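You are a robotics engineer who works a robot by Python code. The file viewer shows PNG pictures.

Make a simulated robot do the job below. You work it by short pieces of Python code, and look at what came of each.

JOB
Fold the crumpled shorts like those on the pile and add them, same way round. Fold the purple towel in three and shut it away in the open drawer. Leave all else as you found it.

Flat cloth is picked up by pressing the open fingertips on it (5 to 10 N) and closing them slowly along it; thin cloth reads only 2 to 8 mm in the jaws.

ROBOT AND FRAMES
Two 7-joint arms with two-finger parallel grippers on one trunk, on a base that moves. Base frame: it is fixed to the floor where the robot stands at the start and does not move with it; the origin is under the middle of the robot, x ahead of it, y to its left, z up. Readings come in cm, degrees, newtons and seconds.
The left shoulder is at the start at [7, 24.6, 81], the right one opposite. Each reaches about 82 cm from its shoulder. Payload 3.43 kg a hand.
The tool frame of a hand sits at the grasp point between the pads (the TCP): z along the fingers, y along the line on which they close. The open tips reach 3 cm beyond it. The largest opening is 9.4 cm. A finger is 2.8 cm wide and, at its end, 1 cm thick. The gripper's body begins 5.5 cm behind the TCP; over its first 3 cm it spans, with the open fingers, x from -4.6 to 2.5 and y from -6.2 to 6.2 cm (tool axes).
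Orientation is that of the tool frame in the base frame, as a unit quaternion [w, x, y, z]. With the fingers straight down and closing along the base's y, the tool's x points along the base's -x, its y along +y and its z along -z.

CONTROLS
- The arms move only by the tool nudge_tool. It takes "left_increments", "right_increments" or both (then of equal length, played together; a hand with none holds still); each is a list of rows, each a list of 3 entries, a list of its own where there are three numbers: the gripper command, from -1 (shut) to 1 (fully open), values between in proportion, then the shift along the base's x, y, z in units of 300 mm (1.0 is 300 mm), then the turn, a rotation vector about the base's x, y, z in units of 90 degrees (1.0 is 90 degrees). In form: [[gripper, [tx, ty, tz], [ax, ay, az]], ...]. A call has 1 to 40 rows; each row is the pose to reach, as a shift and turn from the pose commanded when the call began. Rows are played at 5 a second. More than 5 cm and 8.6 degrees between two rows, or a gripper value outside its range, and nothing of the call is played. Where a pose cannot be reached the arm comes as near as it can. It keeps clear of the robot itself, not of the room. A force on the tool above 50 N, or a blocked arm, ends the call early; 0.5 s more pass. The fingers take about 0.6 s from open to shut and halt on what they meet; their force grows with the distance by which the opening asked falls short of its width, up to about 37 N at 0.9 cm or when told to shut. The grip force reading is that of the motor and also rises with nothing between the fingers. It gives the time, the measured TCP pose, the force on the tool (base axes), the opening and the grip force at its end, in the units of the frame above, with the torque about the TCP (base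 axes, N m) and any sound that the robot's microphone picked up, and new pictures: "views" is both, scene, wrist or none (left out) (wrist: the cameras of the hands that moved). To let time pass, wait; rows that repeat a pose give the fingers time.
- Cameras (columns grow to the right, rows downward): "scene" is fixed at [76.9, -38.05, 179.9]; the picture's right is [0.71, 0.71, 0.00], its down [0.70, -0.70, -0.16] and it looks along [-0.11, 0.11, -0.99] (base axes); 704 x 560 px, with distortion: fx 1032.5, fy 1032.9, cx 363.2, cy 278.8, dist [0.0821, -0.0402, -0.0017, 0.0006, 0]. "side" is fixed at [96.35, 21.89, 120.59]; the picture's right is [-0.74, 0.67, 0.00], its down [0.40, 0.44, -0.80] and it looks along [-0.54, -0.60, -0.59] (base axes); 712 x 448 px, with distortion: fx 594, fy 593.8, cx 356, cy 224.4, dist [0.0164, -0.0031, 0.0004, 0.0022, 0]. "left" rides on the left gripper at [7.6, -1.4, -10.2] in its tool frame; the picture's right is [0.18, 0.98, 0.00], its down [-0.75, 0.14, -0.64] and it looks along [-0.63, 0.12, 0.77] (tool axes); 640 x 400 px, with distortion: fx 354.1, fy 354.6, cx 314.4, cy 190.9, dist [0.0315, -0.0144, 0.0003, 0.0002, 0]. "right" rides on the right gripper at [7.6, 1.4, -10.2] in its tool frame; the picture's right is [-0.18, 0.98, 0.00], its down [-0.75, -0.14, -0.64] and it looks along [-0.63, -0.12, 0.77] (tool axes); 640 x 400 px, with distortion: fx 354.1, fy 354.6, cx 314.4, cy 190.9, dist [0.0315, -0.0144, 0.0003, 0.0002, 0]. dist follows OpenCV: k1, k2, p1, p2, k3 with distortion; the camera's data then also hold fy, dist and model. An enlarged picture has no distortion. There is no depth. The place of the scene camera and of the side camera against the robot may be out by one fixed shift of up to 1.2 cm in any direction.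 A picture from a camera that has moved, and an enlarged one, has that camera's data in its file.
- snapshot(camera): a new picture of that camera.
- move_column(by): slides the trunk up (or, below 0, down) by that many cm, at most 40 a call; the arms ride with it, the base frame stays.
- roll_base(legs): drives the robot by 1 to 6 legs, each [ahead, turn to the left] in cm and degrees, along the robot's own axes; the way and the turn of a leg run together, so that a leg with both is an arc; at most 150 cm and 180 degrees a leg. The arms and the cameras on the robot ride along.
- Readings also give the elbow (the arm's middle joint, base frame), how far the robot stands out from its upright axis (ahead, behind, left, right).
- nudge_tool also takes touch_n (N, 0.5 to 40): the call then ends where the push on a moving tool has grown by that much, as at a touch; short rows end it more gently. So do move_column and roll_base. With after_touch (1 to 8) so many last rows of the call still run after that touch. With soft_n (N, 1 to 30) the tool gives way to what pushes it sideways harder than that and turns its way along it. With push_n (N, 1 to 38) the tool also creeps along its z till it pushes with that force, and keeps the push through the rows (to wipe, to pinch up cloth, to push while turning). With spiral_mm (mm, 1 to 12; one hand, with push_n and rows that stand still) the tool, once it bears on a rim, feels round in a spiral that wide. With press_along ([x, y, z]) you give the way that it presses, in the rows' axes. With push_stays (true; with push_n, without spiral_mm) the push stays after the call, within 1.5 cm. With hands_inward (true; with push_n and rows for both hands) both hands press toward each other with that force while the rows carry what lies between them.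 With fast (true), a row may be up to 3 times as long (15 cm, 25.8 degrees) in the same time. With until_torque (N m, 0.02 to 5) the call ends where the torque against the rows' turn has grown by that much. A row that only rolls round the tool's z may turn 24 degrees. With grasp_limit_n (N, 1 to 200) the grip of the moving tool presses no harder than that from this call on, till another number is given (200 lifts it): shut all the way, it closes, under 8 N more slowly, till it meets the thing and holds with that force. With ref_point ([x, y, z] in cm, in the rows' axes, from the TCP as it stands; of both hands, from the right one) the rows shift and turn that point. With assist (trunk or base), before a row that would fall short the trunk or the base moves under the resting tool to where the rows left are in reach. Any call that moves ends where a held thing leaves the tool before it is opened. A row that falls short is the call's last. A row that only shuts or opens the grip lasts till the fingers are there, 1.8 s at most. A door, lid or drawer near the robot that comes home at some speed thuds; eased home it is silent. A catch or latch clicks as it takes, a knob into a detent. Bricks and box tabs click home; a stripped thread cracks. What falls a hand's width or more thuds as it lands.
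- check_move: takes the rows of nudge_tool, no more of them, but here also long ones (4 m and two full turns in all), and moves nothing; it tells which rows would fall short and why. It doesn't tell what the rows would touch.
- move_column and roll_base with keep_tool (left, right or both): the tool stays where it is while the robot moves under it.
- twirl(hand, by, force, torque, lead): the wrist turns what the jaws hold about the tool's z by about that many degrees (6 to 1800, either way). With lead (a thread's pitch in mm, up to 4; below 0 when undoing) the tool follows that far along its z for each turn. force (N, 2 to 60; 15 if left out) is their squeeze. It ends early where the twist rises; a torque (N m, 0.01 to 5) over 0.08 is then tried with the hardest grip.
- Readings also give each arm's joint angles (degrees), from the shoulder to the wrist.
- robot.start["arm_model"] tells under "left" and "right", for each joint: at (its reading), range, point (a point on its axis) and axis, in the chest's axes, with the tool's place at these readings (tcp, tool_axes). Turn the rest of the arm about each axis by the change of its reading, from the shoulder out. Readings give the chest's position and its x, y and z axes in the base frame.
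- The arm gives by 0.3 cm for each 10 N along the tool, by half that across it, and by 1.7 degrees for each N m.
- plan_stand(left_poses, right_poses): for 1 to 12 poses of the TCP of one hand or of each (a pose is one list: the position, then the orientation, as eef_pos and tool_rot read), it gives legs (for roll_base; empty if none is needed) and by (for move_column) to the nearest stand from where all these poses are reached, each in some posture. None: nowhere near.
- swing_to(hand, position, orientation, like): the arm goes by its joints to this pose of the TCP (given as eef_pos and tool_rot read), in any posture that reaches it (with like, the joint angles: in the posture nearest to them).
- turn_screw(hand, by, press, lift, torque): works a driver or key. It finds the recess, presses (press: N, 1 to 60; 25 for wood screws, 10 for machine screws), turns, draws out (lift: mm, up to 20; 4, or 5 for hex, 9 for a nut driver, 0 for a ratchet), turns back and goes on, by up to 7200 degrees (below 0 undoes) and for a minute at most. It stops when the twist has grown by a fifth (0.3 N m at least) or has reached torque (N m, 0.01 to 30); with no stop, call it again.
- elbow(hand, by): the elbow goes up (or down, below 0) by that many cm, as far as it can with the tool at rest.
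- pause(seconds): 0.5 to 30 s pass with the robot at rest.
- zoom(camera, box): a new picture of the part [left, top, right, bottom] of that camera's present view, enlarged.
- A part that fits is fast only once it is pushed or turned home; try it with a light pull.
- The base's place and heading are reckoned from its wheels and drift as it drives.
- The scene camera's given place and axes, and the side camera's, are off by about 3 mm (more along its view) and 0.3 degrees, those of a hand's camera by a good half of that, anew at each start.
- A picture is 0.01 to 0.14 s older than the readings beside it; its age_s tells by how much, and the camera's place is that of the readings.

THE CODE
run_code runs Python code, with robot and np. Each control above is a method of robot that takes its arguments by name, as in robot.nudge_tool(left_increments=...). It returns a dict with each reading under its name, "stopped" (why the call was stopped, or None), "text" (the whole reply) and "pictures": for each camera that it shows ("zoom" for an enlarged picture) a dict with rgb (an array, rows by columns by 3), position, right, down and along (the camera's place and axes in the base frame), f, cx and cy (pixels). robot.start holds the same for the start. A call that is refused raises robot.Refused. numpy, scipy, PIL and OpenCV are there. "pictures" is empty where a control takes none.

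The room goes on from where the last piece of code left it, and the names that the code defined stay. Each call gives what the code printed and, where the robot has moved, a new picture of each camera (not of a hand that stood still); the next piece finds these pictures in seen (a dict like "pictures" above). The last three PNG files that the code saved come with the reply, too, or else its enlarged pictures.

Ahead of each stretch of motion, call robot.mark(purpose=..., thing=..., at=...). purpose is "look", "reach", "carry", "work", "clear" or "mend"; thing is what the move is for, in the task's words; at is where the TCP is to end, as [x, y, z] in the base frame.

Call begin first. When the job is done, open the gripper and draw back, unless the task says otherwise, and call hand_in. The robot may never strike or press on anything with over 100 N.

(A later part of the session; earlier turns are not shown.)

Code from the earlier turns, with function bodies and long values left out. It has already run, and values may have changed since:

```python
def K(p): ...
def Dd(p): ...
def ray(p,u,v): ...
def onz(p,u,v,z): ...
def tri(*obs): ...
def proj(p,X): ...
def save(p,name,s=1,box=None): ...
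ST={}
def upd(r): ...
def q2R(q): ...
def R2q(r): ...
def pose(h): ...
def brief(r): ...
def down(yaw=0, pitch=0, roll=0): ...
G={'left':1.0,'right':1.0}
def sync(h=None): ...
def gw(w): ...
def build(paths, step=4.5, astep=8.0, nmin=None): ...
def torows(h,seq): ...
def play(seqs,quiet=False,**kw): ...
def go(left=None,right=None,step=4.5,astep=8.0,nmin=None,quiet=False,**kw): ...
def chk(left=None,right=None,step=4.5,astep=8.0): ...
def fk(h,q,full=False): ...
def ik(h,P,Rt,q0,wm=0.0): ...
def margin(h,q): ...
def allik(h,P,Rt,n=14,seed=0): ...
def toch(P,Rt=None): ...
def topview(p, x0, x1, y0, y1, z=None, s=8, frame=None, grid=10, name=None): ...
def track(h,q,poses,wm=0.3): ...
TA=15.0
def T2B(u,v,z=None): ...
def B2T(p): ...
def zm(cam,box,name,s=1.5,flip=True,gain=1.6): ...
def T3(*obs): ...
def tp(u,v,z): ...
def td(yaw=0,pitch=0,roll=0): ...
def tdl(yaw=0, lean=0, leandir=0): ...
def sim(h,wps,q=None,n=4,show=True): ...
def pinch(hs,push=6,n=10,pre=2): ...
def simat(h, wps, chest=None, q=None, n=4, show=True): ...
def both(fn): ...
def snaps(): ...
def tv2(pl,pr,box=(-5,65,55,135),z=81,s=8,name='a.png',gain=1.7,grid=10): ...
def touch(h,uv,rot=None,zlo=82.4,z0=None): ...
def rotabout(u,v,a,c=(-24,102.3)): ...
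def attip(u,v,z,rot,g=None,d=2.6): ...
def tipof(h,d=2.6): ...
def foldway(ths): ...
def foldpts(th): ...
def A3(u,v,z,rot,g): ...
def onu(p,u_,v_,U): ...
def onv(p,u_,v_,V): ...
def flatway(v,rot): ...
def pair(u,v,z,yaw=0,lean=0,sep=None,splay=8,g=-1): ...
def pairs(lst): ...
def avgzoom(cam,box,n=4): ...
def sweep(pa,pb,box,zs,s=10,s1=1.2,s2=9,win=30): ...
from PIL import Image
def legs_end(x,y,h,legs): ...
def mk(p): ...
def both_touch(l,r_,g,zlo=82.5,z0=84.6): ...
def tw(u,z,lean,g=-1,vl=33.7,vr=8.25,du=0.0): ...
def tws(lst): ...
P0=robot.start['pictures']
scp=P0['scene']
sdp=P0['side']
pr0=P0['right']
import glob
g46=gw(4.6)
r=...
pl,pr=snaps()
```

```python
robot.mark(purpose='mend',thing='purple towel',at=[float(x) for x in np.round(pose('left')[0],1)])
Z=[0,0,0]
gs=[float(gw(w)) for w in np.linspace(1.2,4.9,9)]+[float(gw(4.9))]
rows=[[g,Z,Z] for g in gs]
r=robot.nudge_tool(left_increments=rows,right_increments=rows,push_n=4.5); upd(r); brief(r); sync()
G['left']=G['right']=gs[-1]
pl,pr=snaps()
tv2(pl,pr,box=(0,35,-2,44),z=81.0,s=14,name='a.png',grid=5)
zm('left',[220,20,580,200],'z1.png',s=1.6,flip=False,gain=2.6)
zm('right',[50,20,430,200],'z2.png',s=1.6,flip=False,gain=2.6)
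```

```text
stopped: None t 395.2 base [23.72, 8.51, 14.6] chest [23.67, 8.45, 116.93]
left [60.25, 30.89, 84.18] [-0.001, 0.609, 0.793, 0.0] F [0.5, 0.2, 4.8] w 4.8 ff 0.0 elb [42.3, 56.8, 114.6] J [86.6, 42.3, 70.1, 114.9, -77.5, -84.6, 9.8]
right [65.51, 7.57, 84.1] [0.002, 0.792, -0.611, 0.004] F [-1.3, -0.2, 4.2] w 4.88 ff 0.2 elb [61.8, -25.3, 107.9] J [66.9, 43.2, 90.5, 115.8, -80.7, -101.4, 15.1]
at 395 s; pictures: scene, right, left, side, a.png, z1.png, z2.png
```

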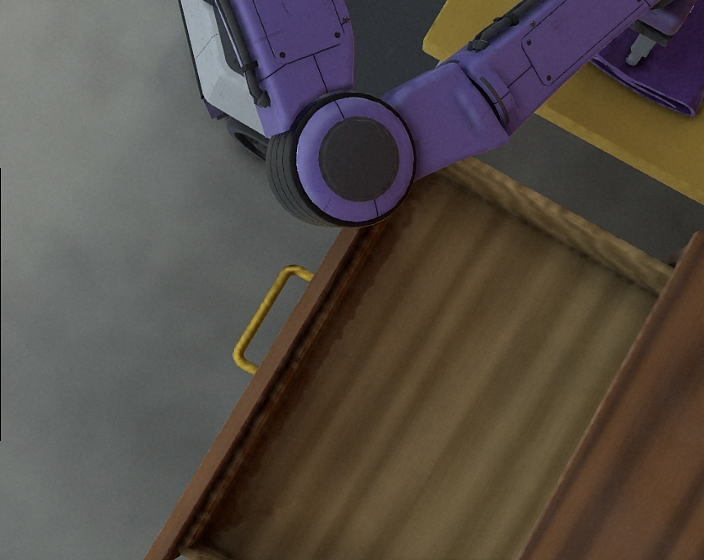

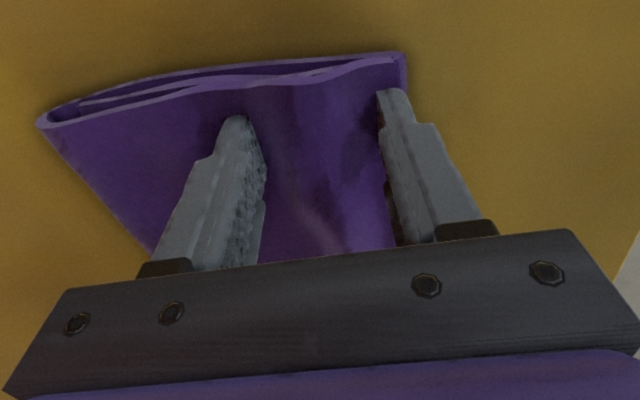

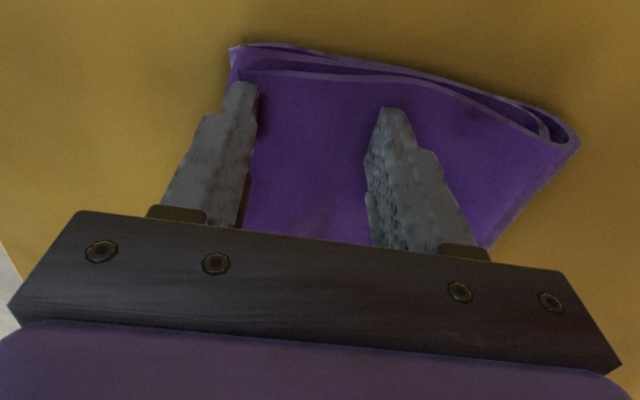

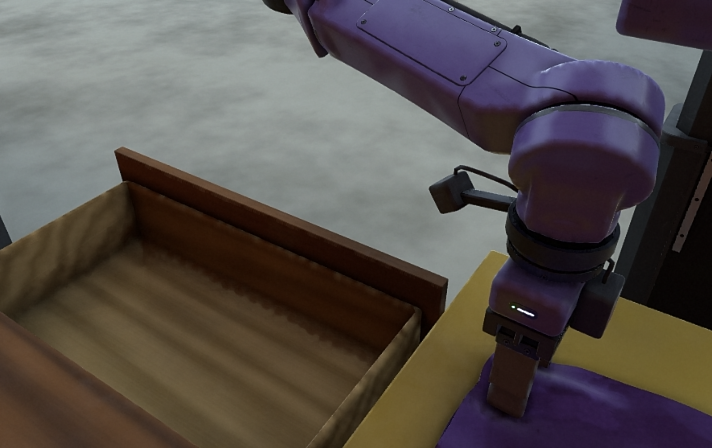

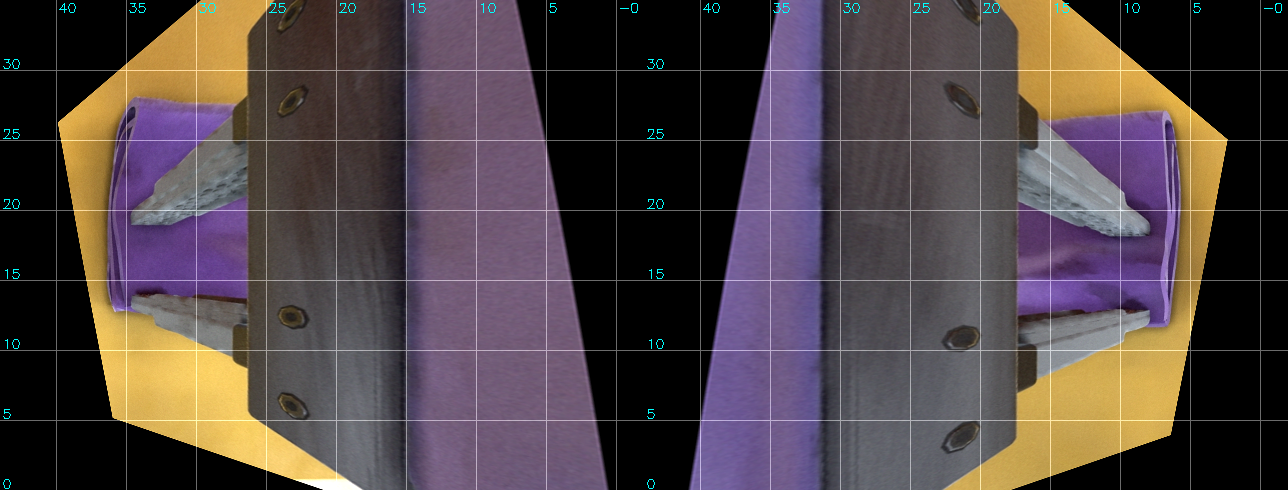

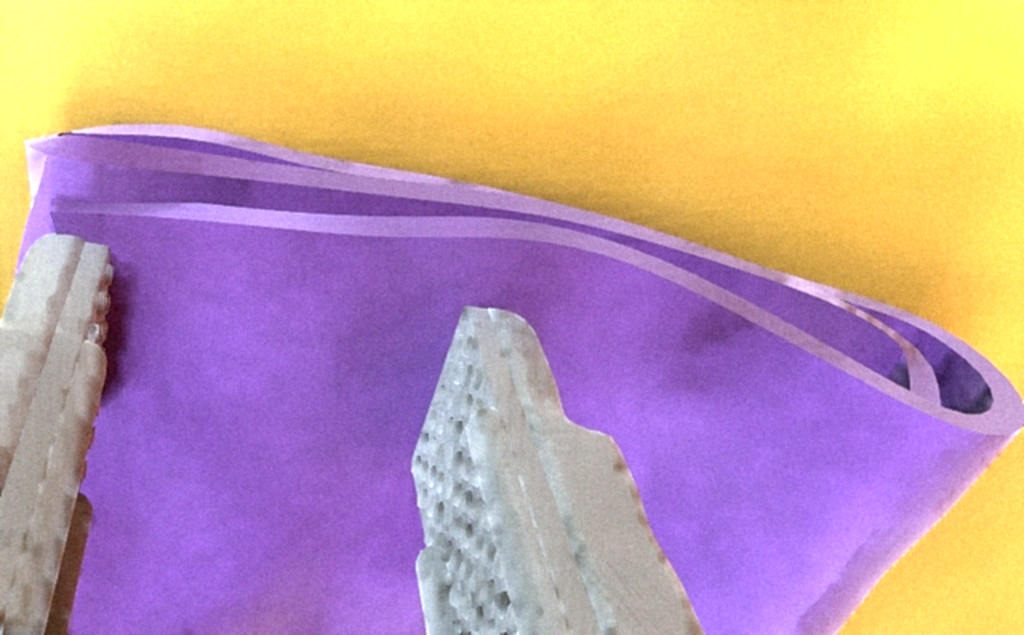

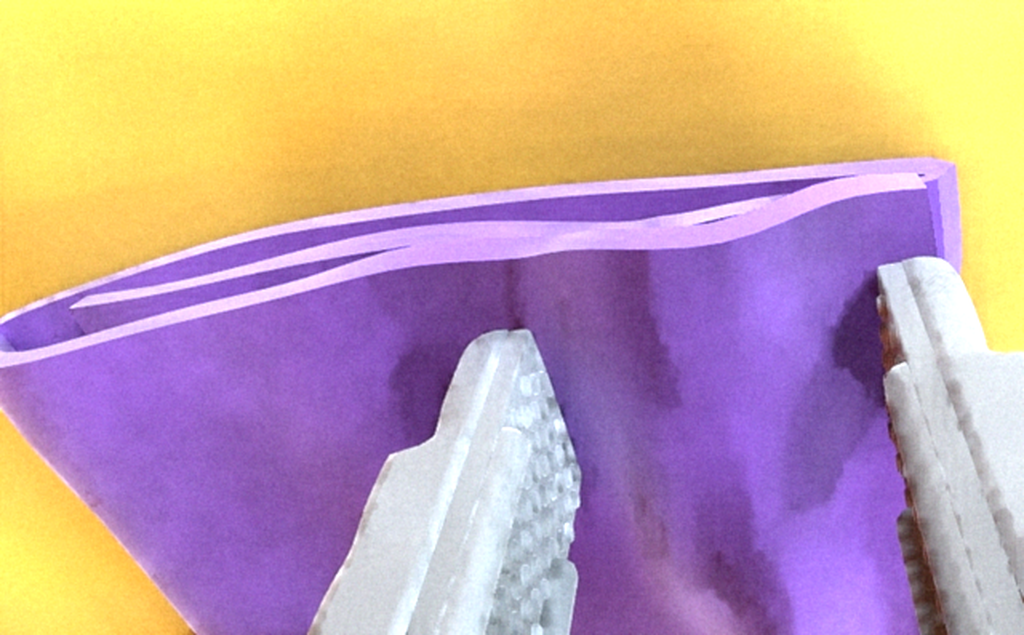

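```python
def drag(dl,dr,push=4.0,step=0.8):
    n=int(np.ceil(max(abs(dl),abs(dr))/step))
    eu=tp(1,0,0)-tp(0,0,0)
    rl=[[G['left'],list(map(float,eu*dl*(i+1)/n/30)),Z] for i in range(n)]
    rr=[[G['right'],list(map(float,eu*dr*(i+1)/n/30)),Z] for i in range(n)]
    r=robot.nudge_tool(left_increments=rl,right_increments=rr,push_n=push); upd(r); brief(r); sync()
    return r
robot.mark(purpose='carry',thing='purple towel',at=[float(x) for x in np.round(tp(0,33,84),1)])
r=drag(-3.3,-3.0)
pl,pr=snaps()
tv2(pl,pr,box=(-5,30,-2,44),z=81.0,s=14,name='a.png',grid=5)
```

```text
stopped: None t 396.9 base [23.73, 8.51, 14.6] chest [23.74, 8.47, 116.93]
left [57.1, 30.08, 84.13] [0.0, 0.609, 0.793, 0.001] F [1.8, -0.3, 3.2] w 4.84 ff 0.1 elb [41.6, 57.4, 114.9] J [87.7, 44.2, 67.7, 121.6, -80.4, -83.9, 14.8]
right [62.71, 6.83, 84.13] [0.001, 0.792, -0.61, 0.005] F [1.0, 0.4, 3.8] w 4.92 ff 0.1 elb [61.5, -26.2, 108.1] J [67.2, 45.2, 88.2, 121.6, -82.2, -101.0, 19.2]
at 397 s; pictures: scene, right, left, side, a.png
```

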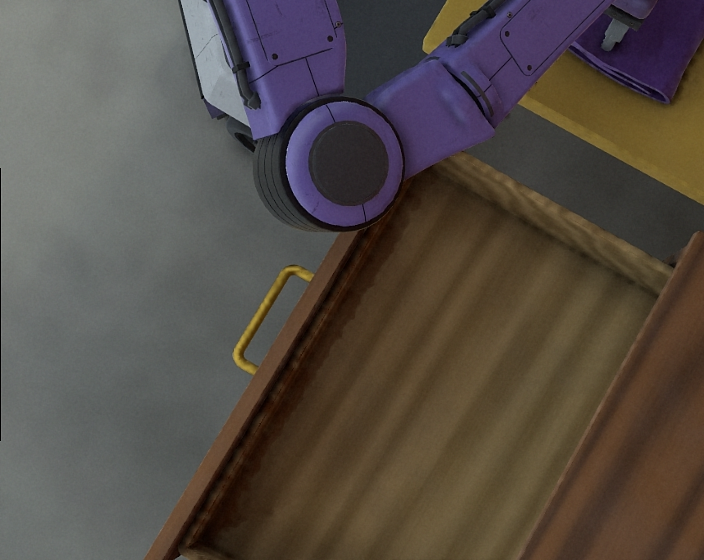

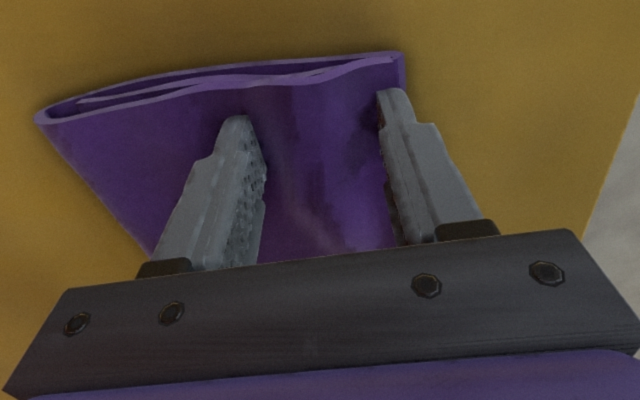

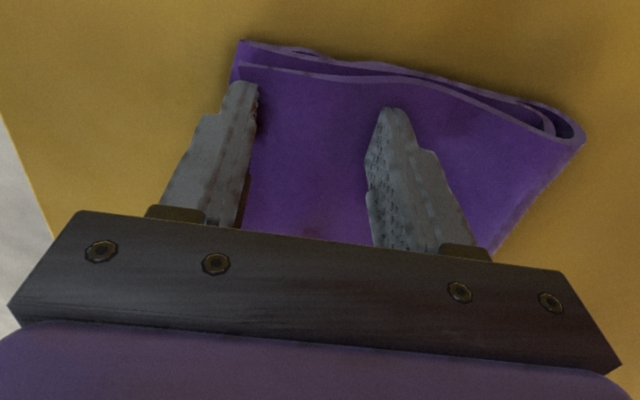

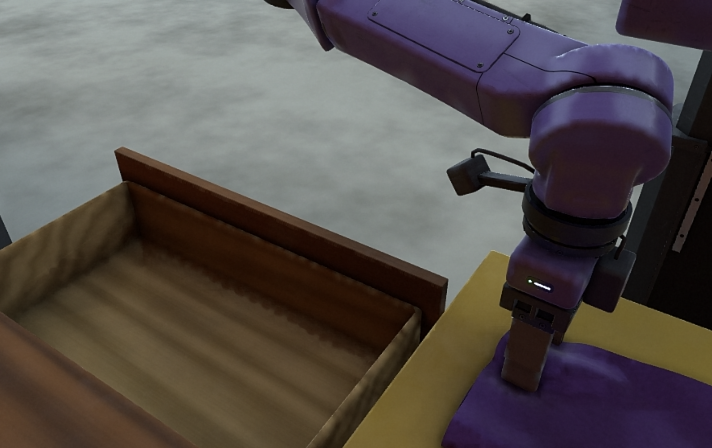

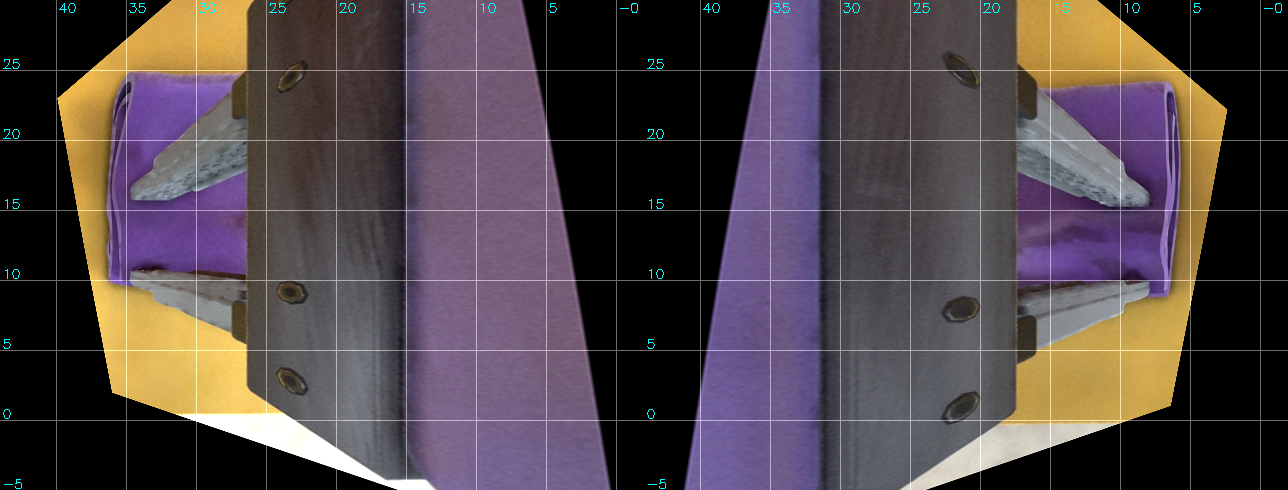

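```python
kw=dict(vl=33.0,vr=9.2)
seq=[dict(u=13,z=81.1,lean=0,**kw),dict(u=-0.7,z=81.1,lean=0,**kw),dict(u=-3,z=85,lean=10,**kw),dict(u=-8,z=84,lean=45,**kw),dict(u=-7,z=82.6,lean=68,**kw),dict(u=-1.2,z=80.4,lean=68,**kw),dict(u=0,z=88,lean=55,**kw),dict(u=4,z=97,lean=30,**kw)]
wl,wr=tws(seq)
for ch in [(-40,20.7,117,0),(-46,20.7,117,0)]:
    print(ch); simat('left',wl,chest=ch); simat('right',wr,chest=ch)
```

```text
(-40, 20.7, 117, 0)
left [13.  33.  84.1] [ 99.  25.  55.  86. -59. -70. -15.] err 0.00 margin 48
left [-0.7 33.  84.1] [105.  35.  50. 118. -76. -66.   8.] err 0.00 margin 26
left [-3.52 33.   87.95] [108.  41.  53. 133. -88. -74.  25.] err 0.00 margin 11
left [-10.12  33.    86.12] [  95.   19.   39.  144. -122. -117.   92.] err 1.78 margin 0
left [-9.78 33.   83.72] [  70.   27.   38.  135. -137. -154.  104.] err 0.74 margin 0
left [-3.98 33.   81.52] [  86.   11.   28.  128. -129. -136.  111.] err 0.01 margin 10
left [-2.46 33.   89.72] [ 112.   17.   34.  144. -127. -106.   90.] err 0.01 margin 0
left [ 2.5 33.  99.6] [116.  47.  64. 137. -88. -87.  29.] err 0.56 margin 0
right [13.   9.2 84.1] [ 98.  24.  56.  86. -59. -71. -14.] err 0.00 margin 47
right [-0.7  9.2 84.1] [105.  33.  50. 118. -75. -66.   9.] err 0.00 margin 26
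right [-3.52  9.2  87.95] [108.  39.  53. 132. -87. -73.  26.] err 0.00 margin 12
right [-10.12   9.2   86.12] [  98.   13.   38.  144. -119. -115.   96.] err 1.37 margin 0
right [-9.78  9.2  83.72] [  68.   27.   40.  135. -137. -154.  103.] err 0.36 margin 0
right [-3.98  9.2  81.52] [  85.   10.   29.  127. -129. -136.  110.] err 0.01 margin 11
right [-2.46  9.2  89.72] [ 111.   17.   36.  143. -125. -107.   89.] err 0.01 margin 1
right [ 2.5  9.2 99.6] [116.  45.  64. 136. -88. -86.  30.] err 0.17 margin 0
(-46, 20.7, 117, 0)
left [13.  33.  84.1] [ 93.  19.  59.  68. -53. -75. -25.] err 0.00 margin 42
left [-0.7 33.  84.1] [104.  31.  51. 106. -68. -67.  -2.] err 0.00 margin 38
left [-3.52 33.   87.95] [108.  38.  53. 121. -82. -70.  14.] err 0.00 margin 23
left [-10.12  33.    86.12] [ 103.   26.   38.  142. -130.  -99.   76.] err 0.01 margin 2
left [-9.78 33.   83.72] [  90.   11.   29.  132. -127. -136.  111.] err 0.01 margin 4
left [-3.98 33.   81.52] [  94.    7.   25.  122. -135. -118.  104.] err 0.00 margin 14
left [-2.46 33.   89.72] [ 115.   20.   34.  136. -133.  -91.   78.] err 0.01 margin 8
left [ 2.5 33.  99.6] [115.  44.  63. 125. -88. -80.  19.] err 0.01 margin 8
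right [13.   9.2 84.1] [ 93.  18.  59.  67. -53. -76. -24.] err 0.00 margin 41
right [-0.7  9.2 84.1] [103.  30.  52. 105. -68. -67.  -1.] err 0.00 margin 39
right [-3.52  9.2  87.95] [108.  36.  53. 121. -82. -70.  15.] err 0.00 margin 23
right [-10.12   9.2   86.12] [ 103.   24.   39.  141. -128. -100.   77.] err 0.01 margin 3
right [-9.78  9.2  83.72] [  90.   11.   30.  131. -126. -137.  111.] err 0.01 margin 4
right [-3.98  9.2  81.52] [  94.    7.   27.  122. -134. -118.  103.] err 0.00 margin 15
right [-2.46  9.2  89.72] [ 114.   20.   35.  135. -131.  -92.   78.] err 0.01 margin 9
right [ 2.5  9.2 99.6] [115.  42.  64. 124. -88. -81.  20.] err 0.01 margin 9
at 397 s; pictures: none, as the robot has not moved
```

```python
r=robot.roll_base(legs=[[-23,0]],keep_tool='both'); upd(r); brief(r); sync()
b=ST['robot x, y, heading']; print(B2T(np.array([b[0],b[1],0])),b[2]-TA, tipof('left',3),tipof('right',3))
pl,pr=snaps()
tv2(pl,pr,box=(-5,30,-2,44),z=80.2,s=14,name='a.png',grid=5)
```

```text
stopped: None t 402.1 base [1.07, 2.59, 14.7] chest [1.47, 2.59, 117.02]
left [57.02, 30.03, 84.15] [-0.001, 0.609, 0.793, 0.0] F [-1.7, -0.3, 3.5] w 4.84 ff 0.0 elb [27.3, 42.0, 112.7] J [82.6, 19.6, 77.0, 61.0, -63.1, -87.1, -22.4]
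right [62.6, 6.77, 84.13] [0.001, 0.792, -0.61, 0.003] F [-1.9, 0.1, 3.4] w 4.92 ff 0.1 elb [42.3, -19.4, 108.2] J [71.0, 19.6, 97.5, 62.2, -76.0, -99.6, -16.9]
[-47.93  21.01   0.  ] -0.3000000000000007 [13.22 33.04 81.15] [12.6   9.1  81.13]
at 402 s; pictures: scene, side, a.png
```

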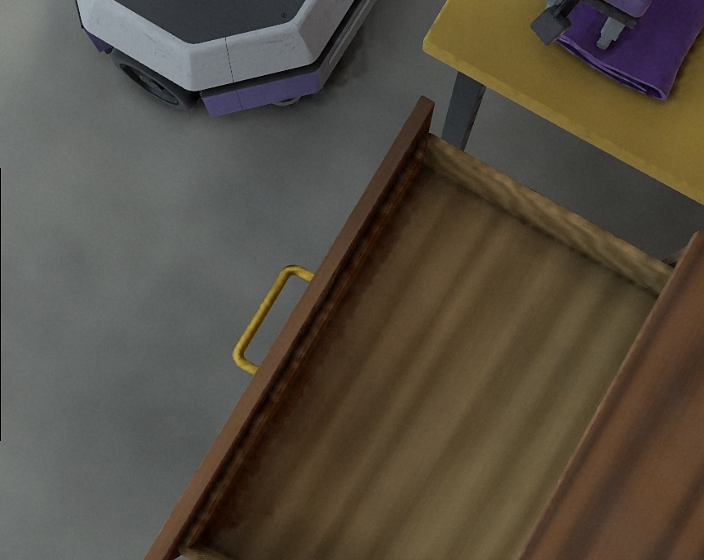

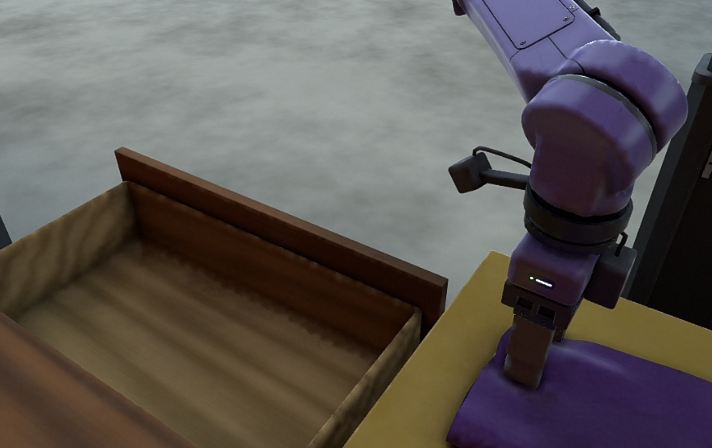

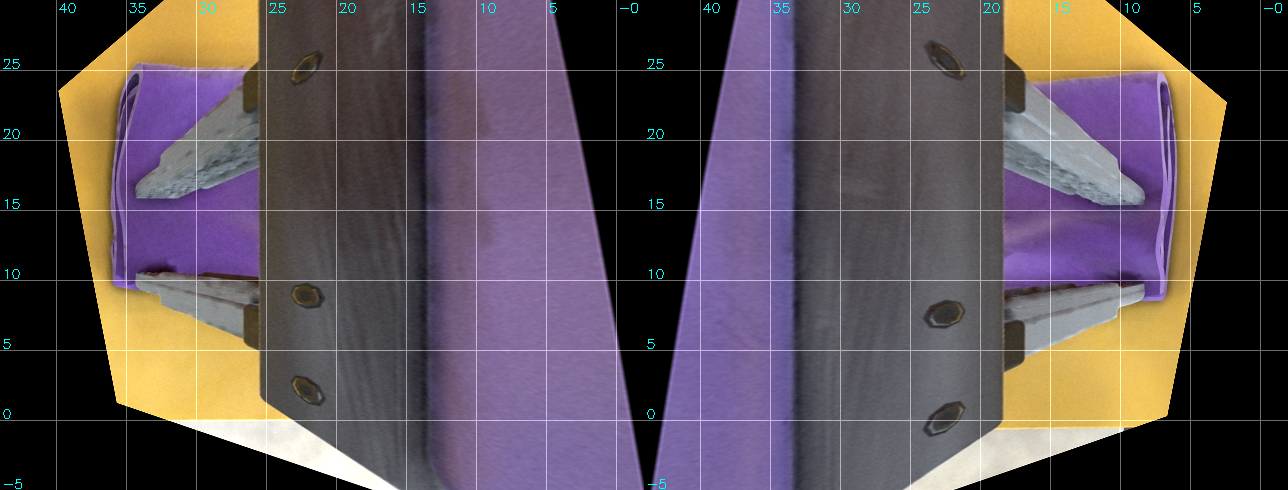

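```python
r=drag(-13.7,-13.4,push=4.0,step=1.0)
print(tipof('left',3),tipof('right',3))
pl,pr=snaps()
tv2(pl,pr,box=(-12,20,-2,44),z=80.6,s=14,name='a.png',grid=5)
```

```text
stopped: None t 405.5 base [1.08, 2.59, 14.7] chest [1.57, 2.59, 117.02]
left [43.95, 26.53, 84.08] [0.0, 0.609, 0.793, 0.002] F [1.2, -0.1, 2.6] w 4.88 ff 1.0 elb [22.6, 48.9, 116.2] J [90.8, 35.9, 66.4, 101.8, -71.9, -79.5, -0.5]
right [49.79, 3.33, 84.04] [0.001, 0.792, -0.611, 0.005] F [1.2, 0.2, 3.0] w 4.94 ff 0.7 elb [41.3, -28.4, 109.5] J [72.6, 37.8, 87.7, 101.6, -77.4, -96.6, 4.8]
[-0.3  33.04 81.08] [-0.66  9.09 81.04]
at 406 s; pictures: scene, right, left, side, a.png
```

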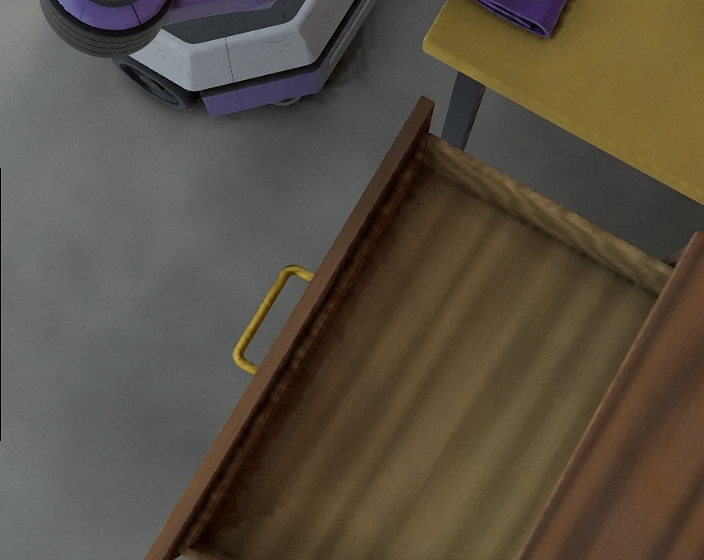

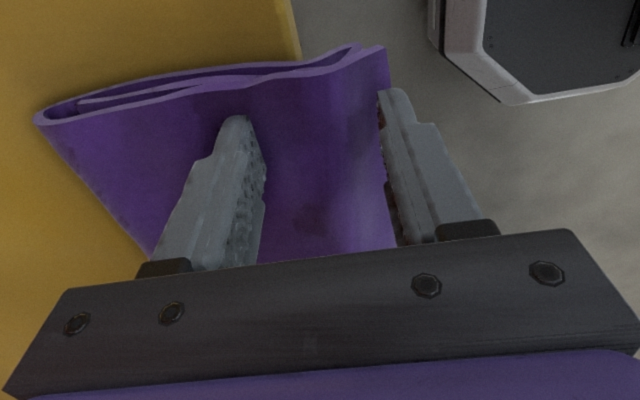

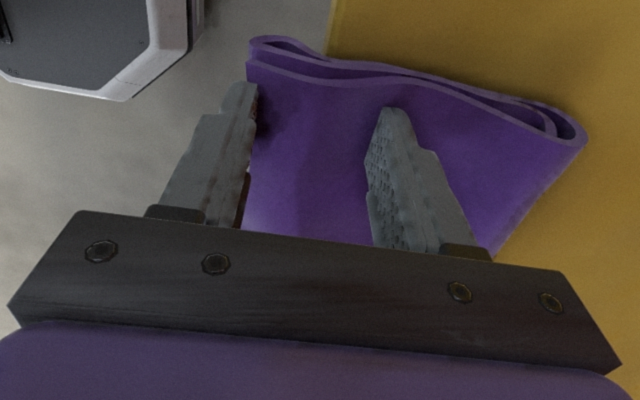

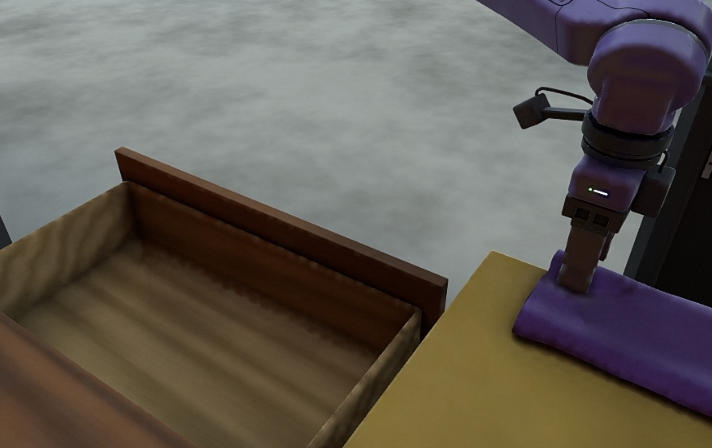

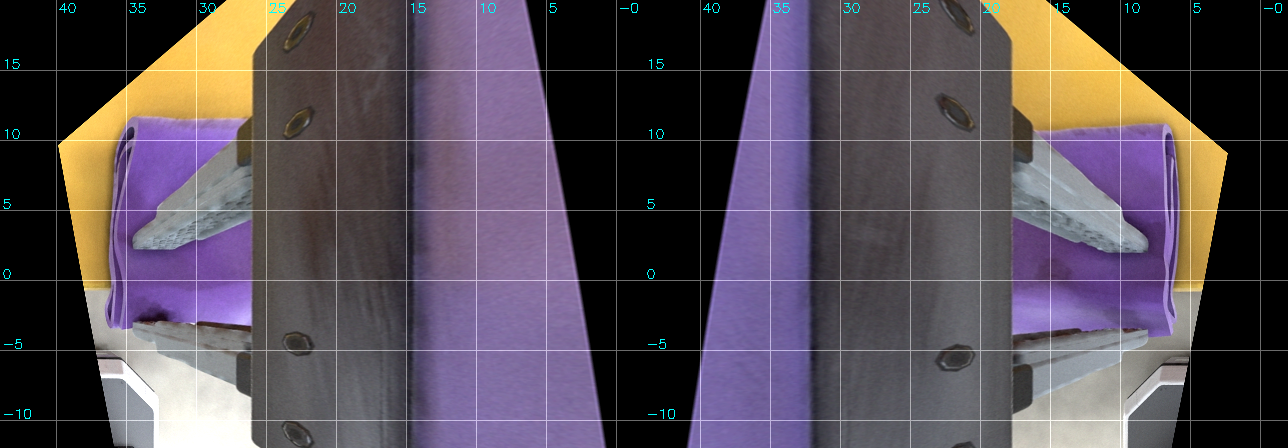

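```python
r=drag(-0.8,-0.6,push=4.0,step=0.4)
kw=dict(vl=32.8,vr=9.3); g7=gw(7)
wl,wr=tws([dict(u=-1.4,z=84,lean=2,g=gw(5),**kw),dict(u=-3.5,z=85.5,lean=18,g=gw(5.5),**kw),dict(u=-6.5,z=84,lean=42,g=gw(6.5),**kw),dict(u=-7.5,z=81,lean=62,g=g7,**kw),dict(u=-6.5,z=79.9,lean=68,g=g7,**kw),dict(u=-2.0,z=79.8,lean=68,g=g7,**kw)])
c=chk(wl,wr)
if 'every row' in c['text']:
    robot.mark(purpose='reach',thing='purple towel',at=[float(x) for x in np.round(wl[-1][0],1)])
    r=go(wl,wr,step=3,astep=7.5)
    pl,pr=snaps()
    Image.fromarray(np.clip(np.hstack([pl['rgb'],pr['rgb']]).astype(float)*1.8,0,255).astype(np.uint8)).save('cur.png')
```

```text
stopped: None t 406.7 base [1.08, 2.59, 14.7] chest [1.56, 2.6, 117.02]
left [43.17, 26.28, 84.04] [0.0, 0.609, 0.793, 0.002] F [1.5, -0.1, 3.4] w 4.88 ff 0.6 elb [22.4, 49.0, 116.39] J [91.2, 36.4, 65.8, 103.6, -72.5, -79.2, 0.8]
right [49.25, 3.21, 83.99] [0.001, 0.792, -0.611, 0.005] F [0.9, 0.3, 4.2] w 4.94 ff 0.1 elb [41.2, -28.6, 109.6] J [72.7, 38.3, 87.2, 102.9, -77.7, -96.4, 5.6]
every row is in reach
stopped: None t 410.8 base [1.08, 2.59, 14.7] chest [1.59, 2.61, 117.02]
left [39.63, 25.1, 80.79] [0.34, 0.505, 0.659, 0.442] F [-0.5, -1.6, -3.1] w 6.96 ff 0.0 elb [25.6, 44.4, 111.4] J [83.1, 23.1, 36.8, 120.3, -149.7, -115.5, 86.2]
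right [45.73, 2.41, 80.8] [-0.443, 0.659, -0.505, 0.339] F [-2.3, -2.3, 0.1] w 6.82 ff 0.0 elb [41.8, -25.3, 108.5] J [75.7, 29.8, 45.0, 119.8, -158.0, -112.5, 75.4]
at 411 s; pictures: scene, right, left, side, cur.png
```

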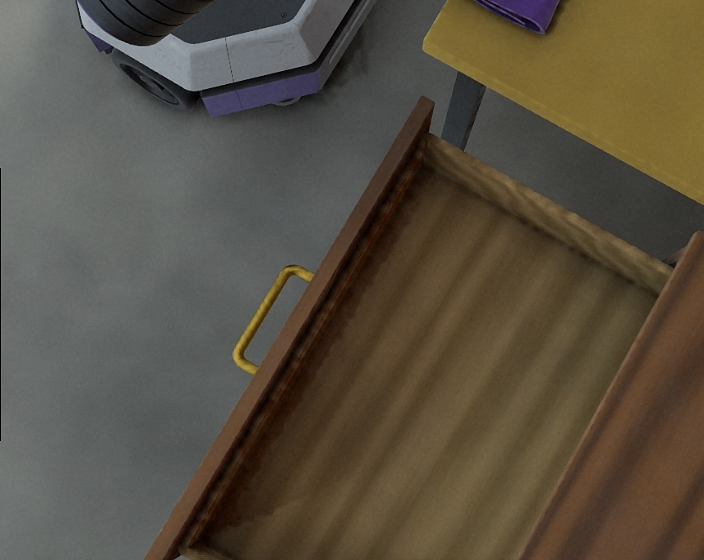

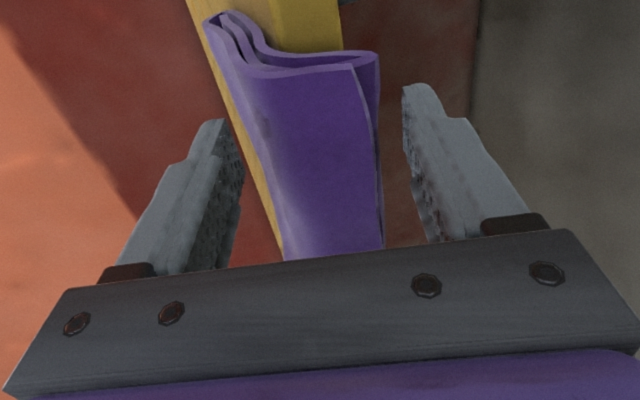

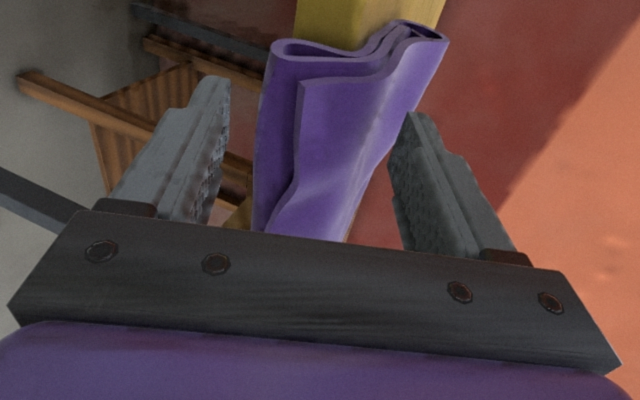

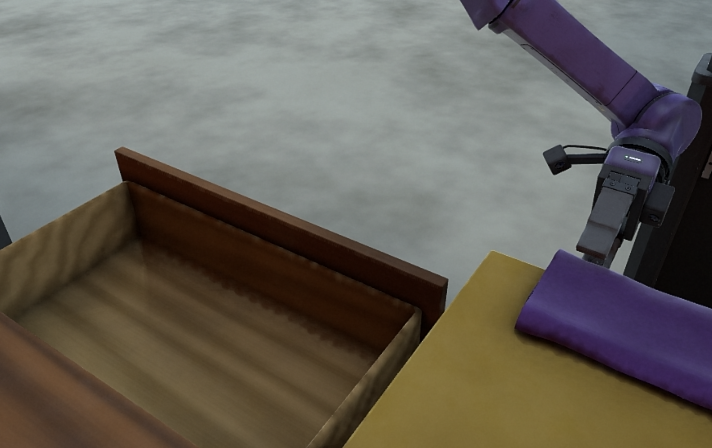

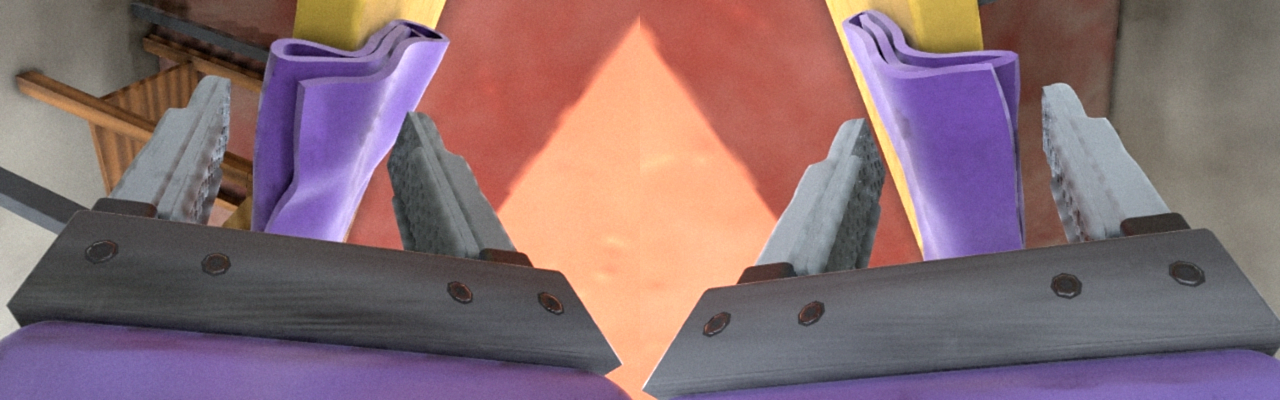

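```python
print('L',[np.round(onv(pl,*px,36.2)[[0,2]],1).tolist() for px in [(272,46),(290,38),(290,56),(345,52),(375,45),(345,56)]],'C edge',np.round(onv(pl,299,82,35.2)[[0,2]],1), 'C bend',np.round(onv(pl,378,72,35.2)[[0,2]],1))
print('R',[np.round(onv(pr,*px,6.6)[[0,2]],1).tolist() for px in [(379,58),(360,52),(360,66),(280,53),(255,45)]],'C edge',np.round(onv(pr,352,67,7.0)[[0,2]],1),'C bend',np.round(onv(pr,250,75,7.0)[[0,2]],1))
# table front face edges
print('L table edges',[np.round(onu(pl,*px,-0.6),1).tolist() for px in [(295,20),(365,10)]])
print('R table edges',[np.round(onu(pr,*px,-0.6),1).tolist() for px in [(340,20),(270,15)]])
zm('left',[200,0,460,160],'z1.png',s=1.5,flip=False,gain=2.0)
zm('right',[190,0,450,160],'z2.png',s=1.5,flip=False,gain=2.0)
```

```text
L [[-3.6, 77.9], [-2.2, 77.9], [-3.9, 78.7], [-1.8, 80.0], [0.2, 80.7], [-2.2, 80.1]] C edge [-3.3 79. ] C bend [ 0.2 81.1]
R [[-3.6, 77.2], [-2.5, 77.3], [-3.7, 78.0], [0.3, 79.7], [2.5, 80.3]] C edge [-2.6 77.8] C bend [ 0.1 81.3]
L table edges [[-0.6, 36.4, 77.3], [-0.6, 37.5, 80.1]]
R table edges [[-0.6, 5.8, 77.2], [-0.6, 4.9, 80.0]]
at 411 s; pictures: z1.png, z2.png
```

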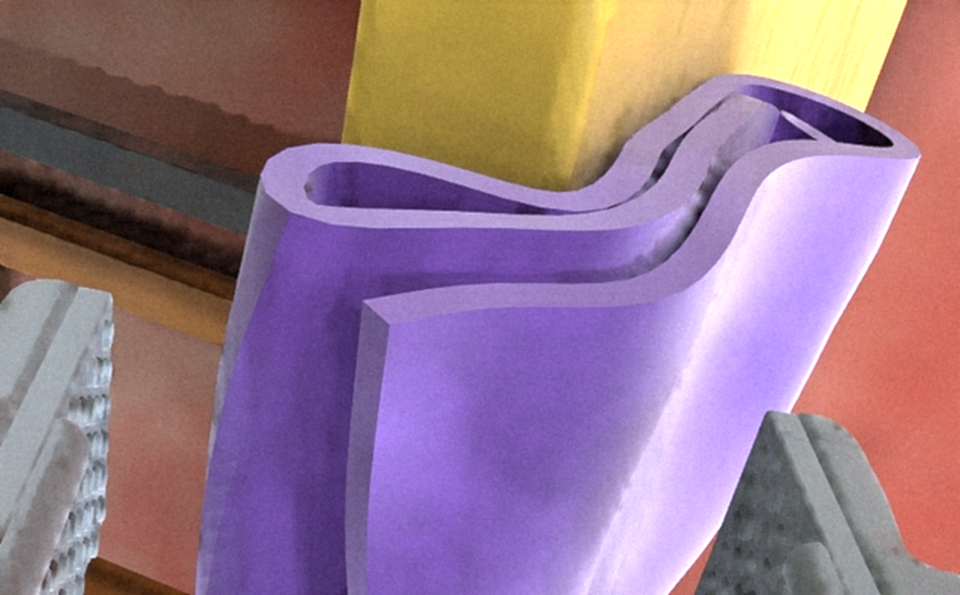

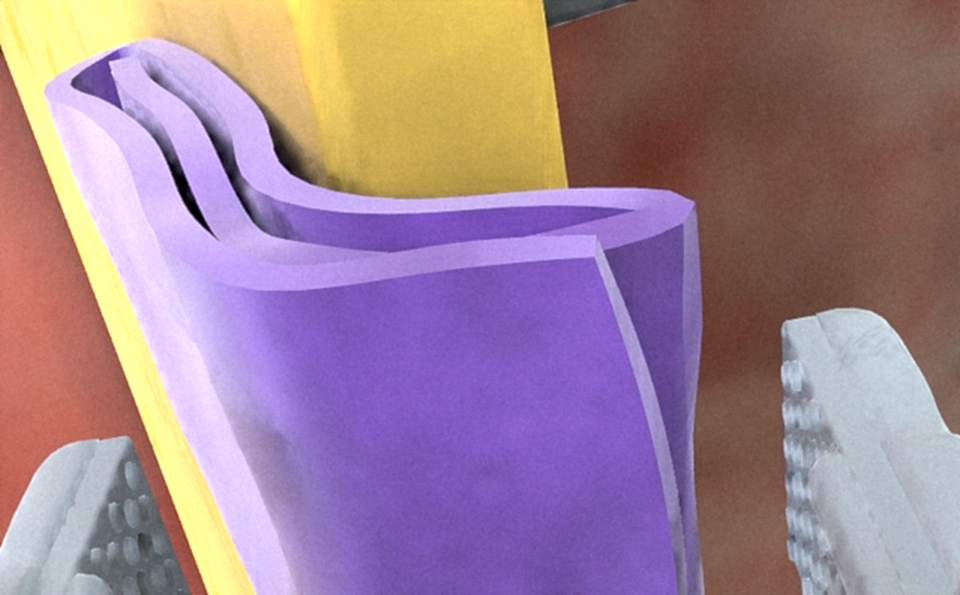

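```python
kw=dict(vl=32.8,vr=9.3)
def lowtip(u,z,w,lean=68):
    a=np.radians(lean)
    return dict(u=u+w/2*np.cos(a),z=z+w/2*np.sin(a),lean=lean,g=gw(w),**kw)
wl,wr=tws([lowtip(-2.6,76.0,7.2),lowtip(-1.2,76.1,7.2),lowtip(-1.25,77.0,6.4),lowtip(-2.0,78.1,5.3),lowtip(-2.5,79.1,4.3),lowtip(-1.3,79.5,3.7)])
c=chk(wl,wr)
if 'every row' in c['text']:
    robot.mark(purpose='reach',thing='purple towel',at=[float(x) for x in np.round(wl[-1][0],1)])
    r=go(wl,wr,step=0.6,touch_n=7)
    print(tipof('left',3),tipof('right',3))
    zm('left',[200,0,460,200],'z1.png',s=1.4,flip=False,gain=2.0)
    zm('right',[190,0,450,200],'z2.png',s=1.4,flip=False,gain=2.0)
```

```text
every row is in reach
stopped: None t 413.9 base [1.08, 2.59, 14.7] chest [1.59, 2.6, 117.05]
left [40.98, 25.5, 82.17] [0.339, 0.505, 0.66, 0.441] F [-0.6, -1.6, -3.3] w 3.74 ff 0.1 elb [26.3, 44.1, 113.7] J [87.9, 22.0, 35.6, 121.2, -147.7, -112.6, 86.3]
right [46.97, 2.74, 82.19] [-0.443, 0.66, -0.504, 0.338] F [-2.5, -2.1, -0.4] w 3.72 ff 0.0 elb [43.4, -21.3, 113.3] J [87.1, 21.7, 36.7, 120.8, -148.3, -112.4, 84.8]
[-0.67 32.81 81.03] [-0.77  9.29 81.05]
at 414 s; pictures: scene, right, left, side, z1.png, z2.png
```

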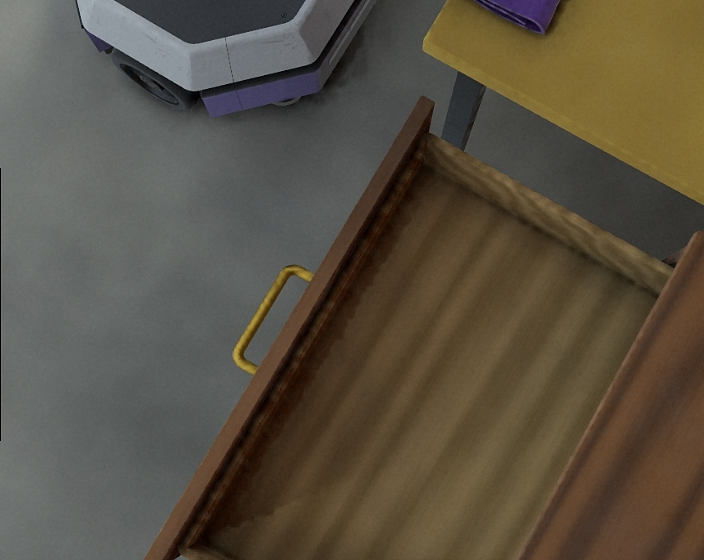

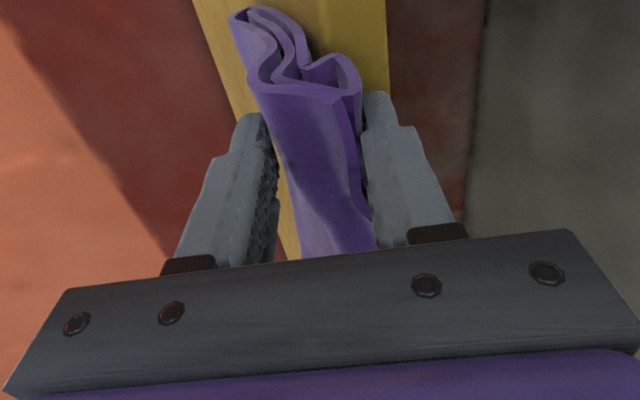

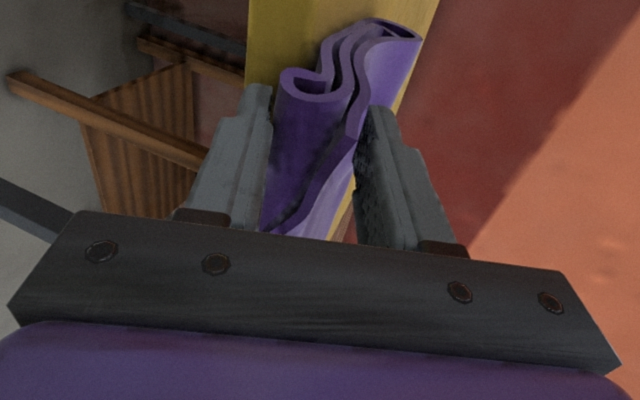

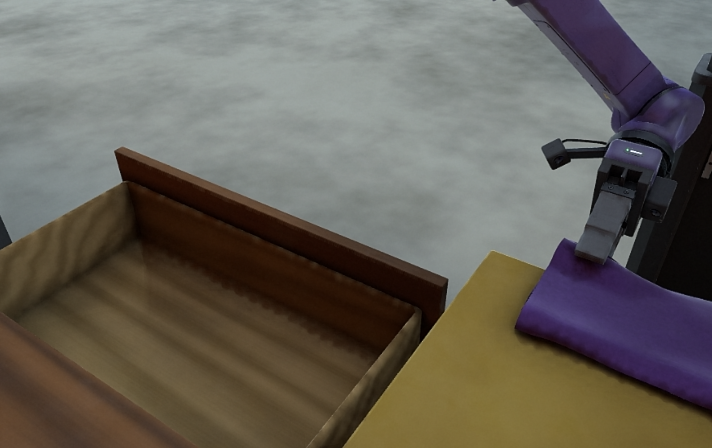

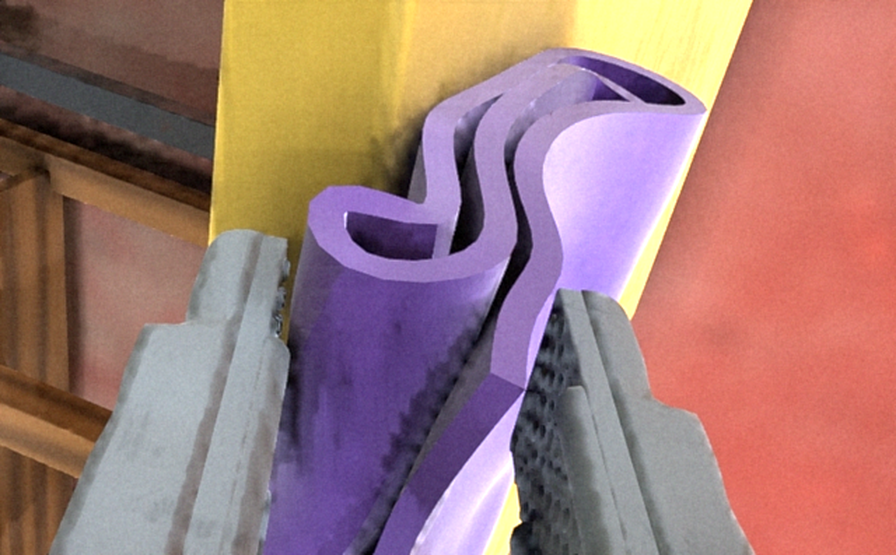

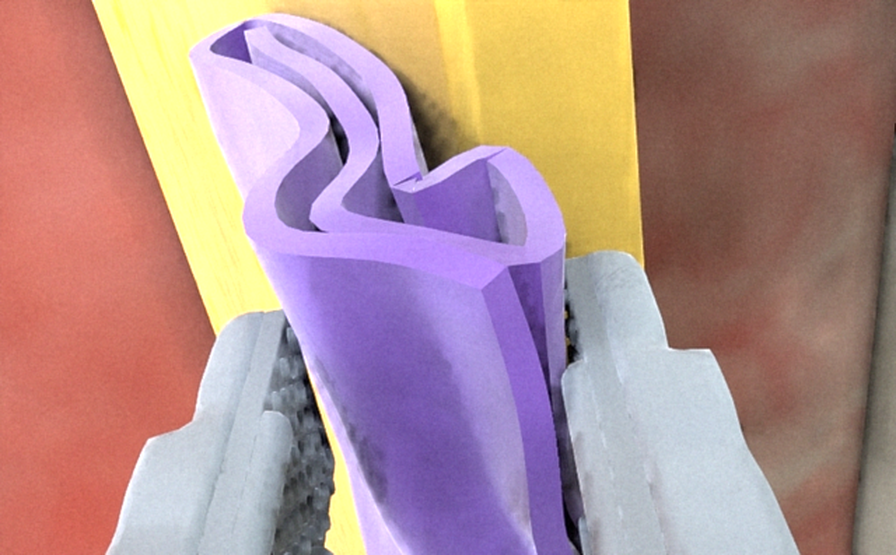

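```python
wl,wr=tws([lowtip(-2.4,79.95,4.0),lowtip(-3.2,80.6,4.2),lowtip(-3.3,81.3,4.2)])
c=chk(wl,wr)
if 'every row' in c['text']:
    robot.mark(purpose='mend',thing='purple towel',at=[float(x) for x in np.round(wl[-1][0],1)])
    r=go(wl,wr,step=0.6)
    print(tipof('left',3),tipof('right',3))
    zm('left',[200,0,460,200],'z1.png',s=1.4,flip=False,gain=2.0)
    zm('right',[190,0,450,200],'z2.png',s=1.4,flip=False,gain=2.0)
```

```text
every row is in reach
stopped: None t 415.6 base [1.08, 2.59, 14.7] chest [1.59, 2.6, 117.05]
left [39.1, 24.99, 84.17] [0.339, 0.505, 0.66, 0.441] F [0.6, -1.3, -3.2] w 4.04 ff 0.1 elb [25.7, 45.0, 114.0] J [88.6, 24.3, 36.8, 126.9, -145.4, -117.9, 86.7]
right [45.14, 2.19, 84.19] [-0.443, 0.66, -0.504, 0.338] F [-2.1, -2.3, -0.5] w 4.32 ff 0.0 elb [43.4, -22.41, 113.7] J [87.9, 24.1, 37.8, 126.5, -146.2, -117.4, 85.1]
[-2.62 32.81 83.03] [-2.68  9.23 83.05]
at 416 s; pictures: scene, right, left, side, z1.png, z2.png
```

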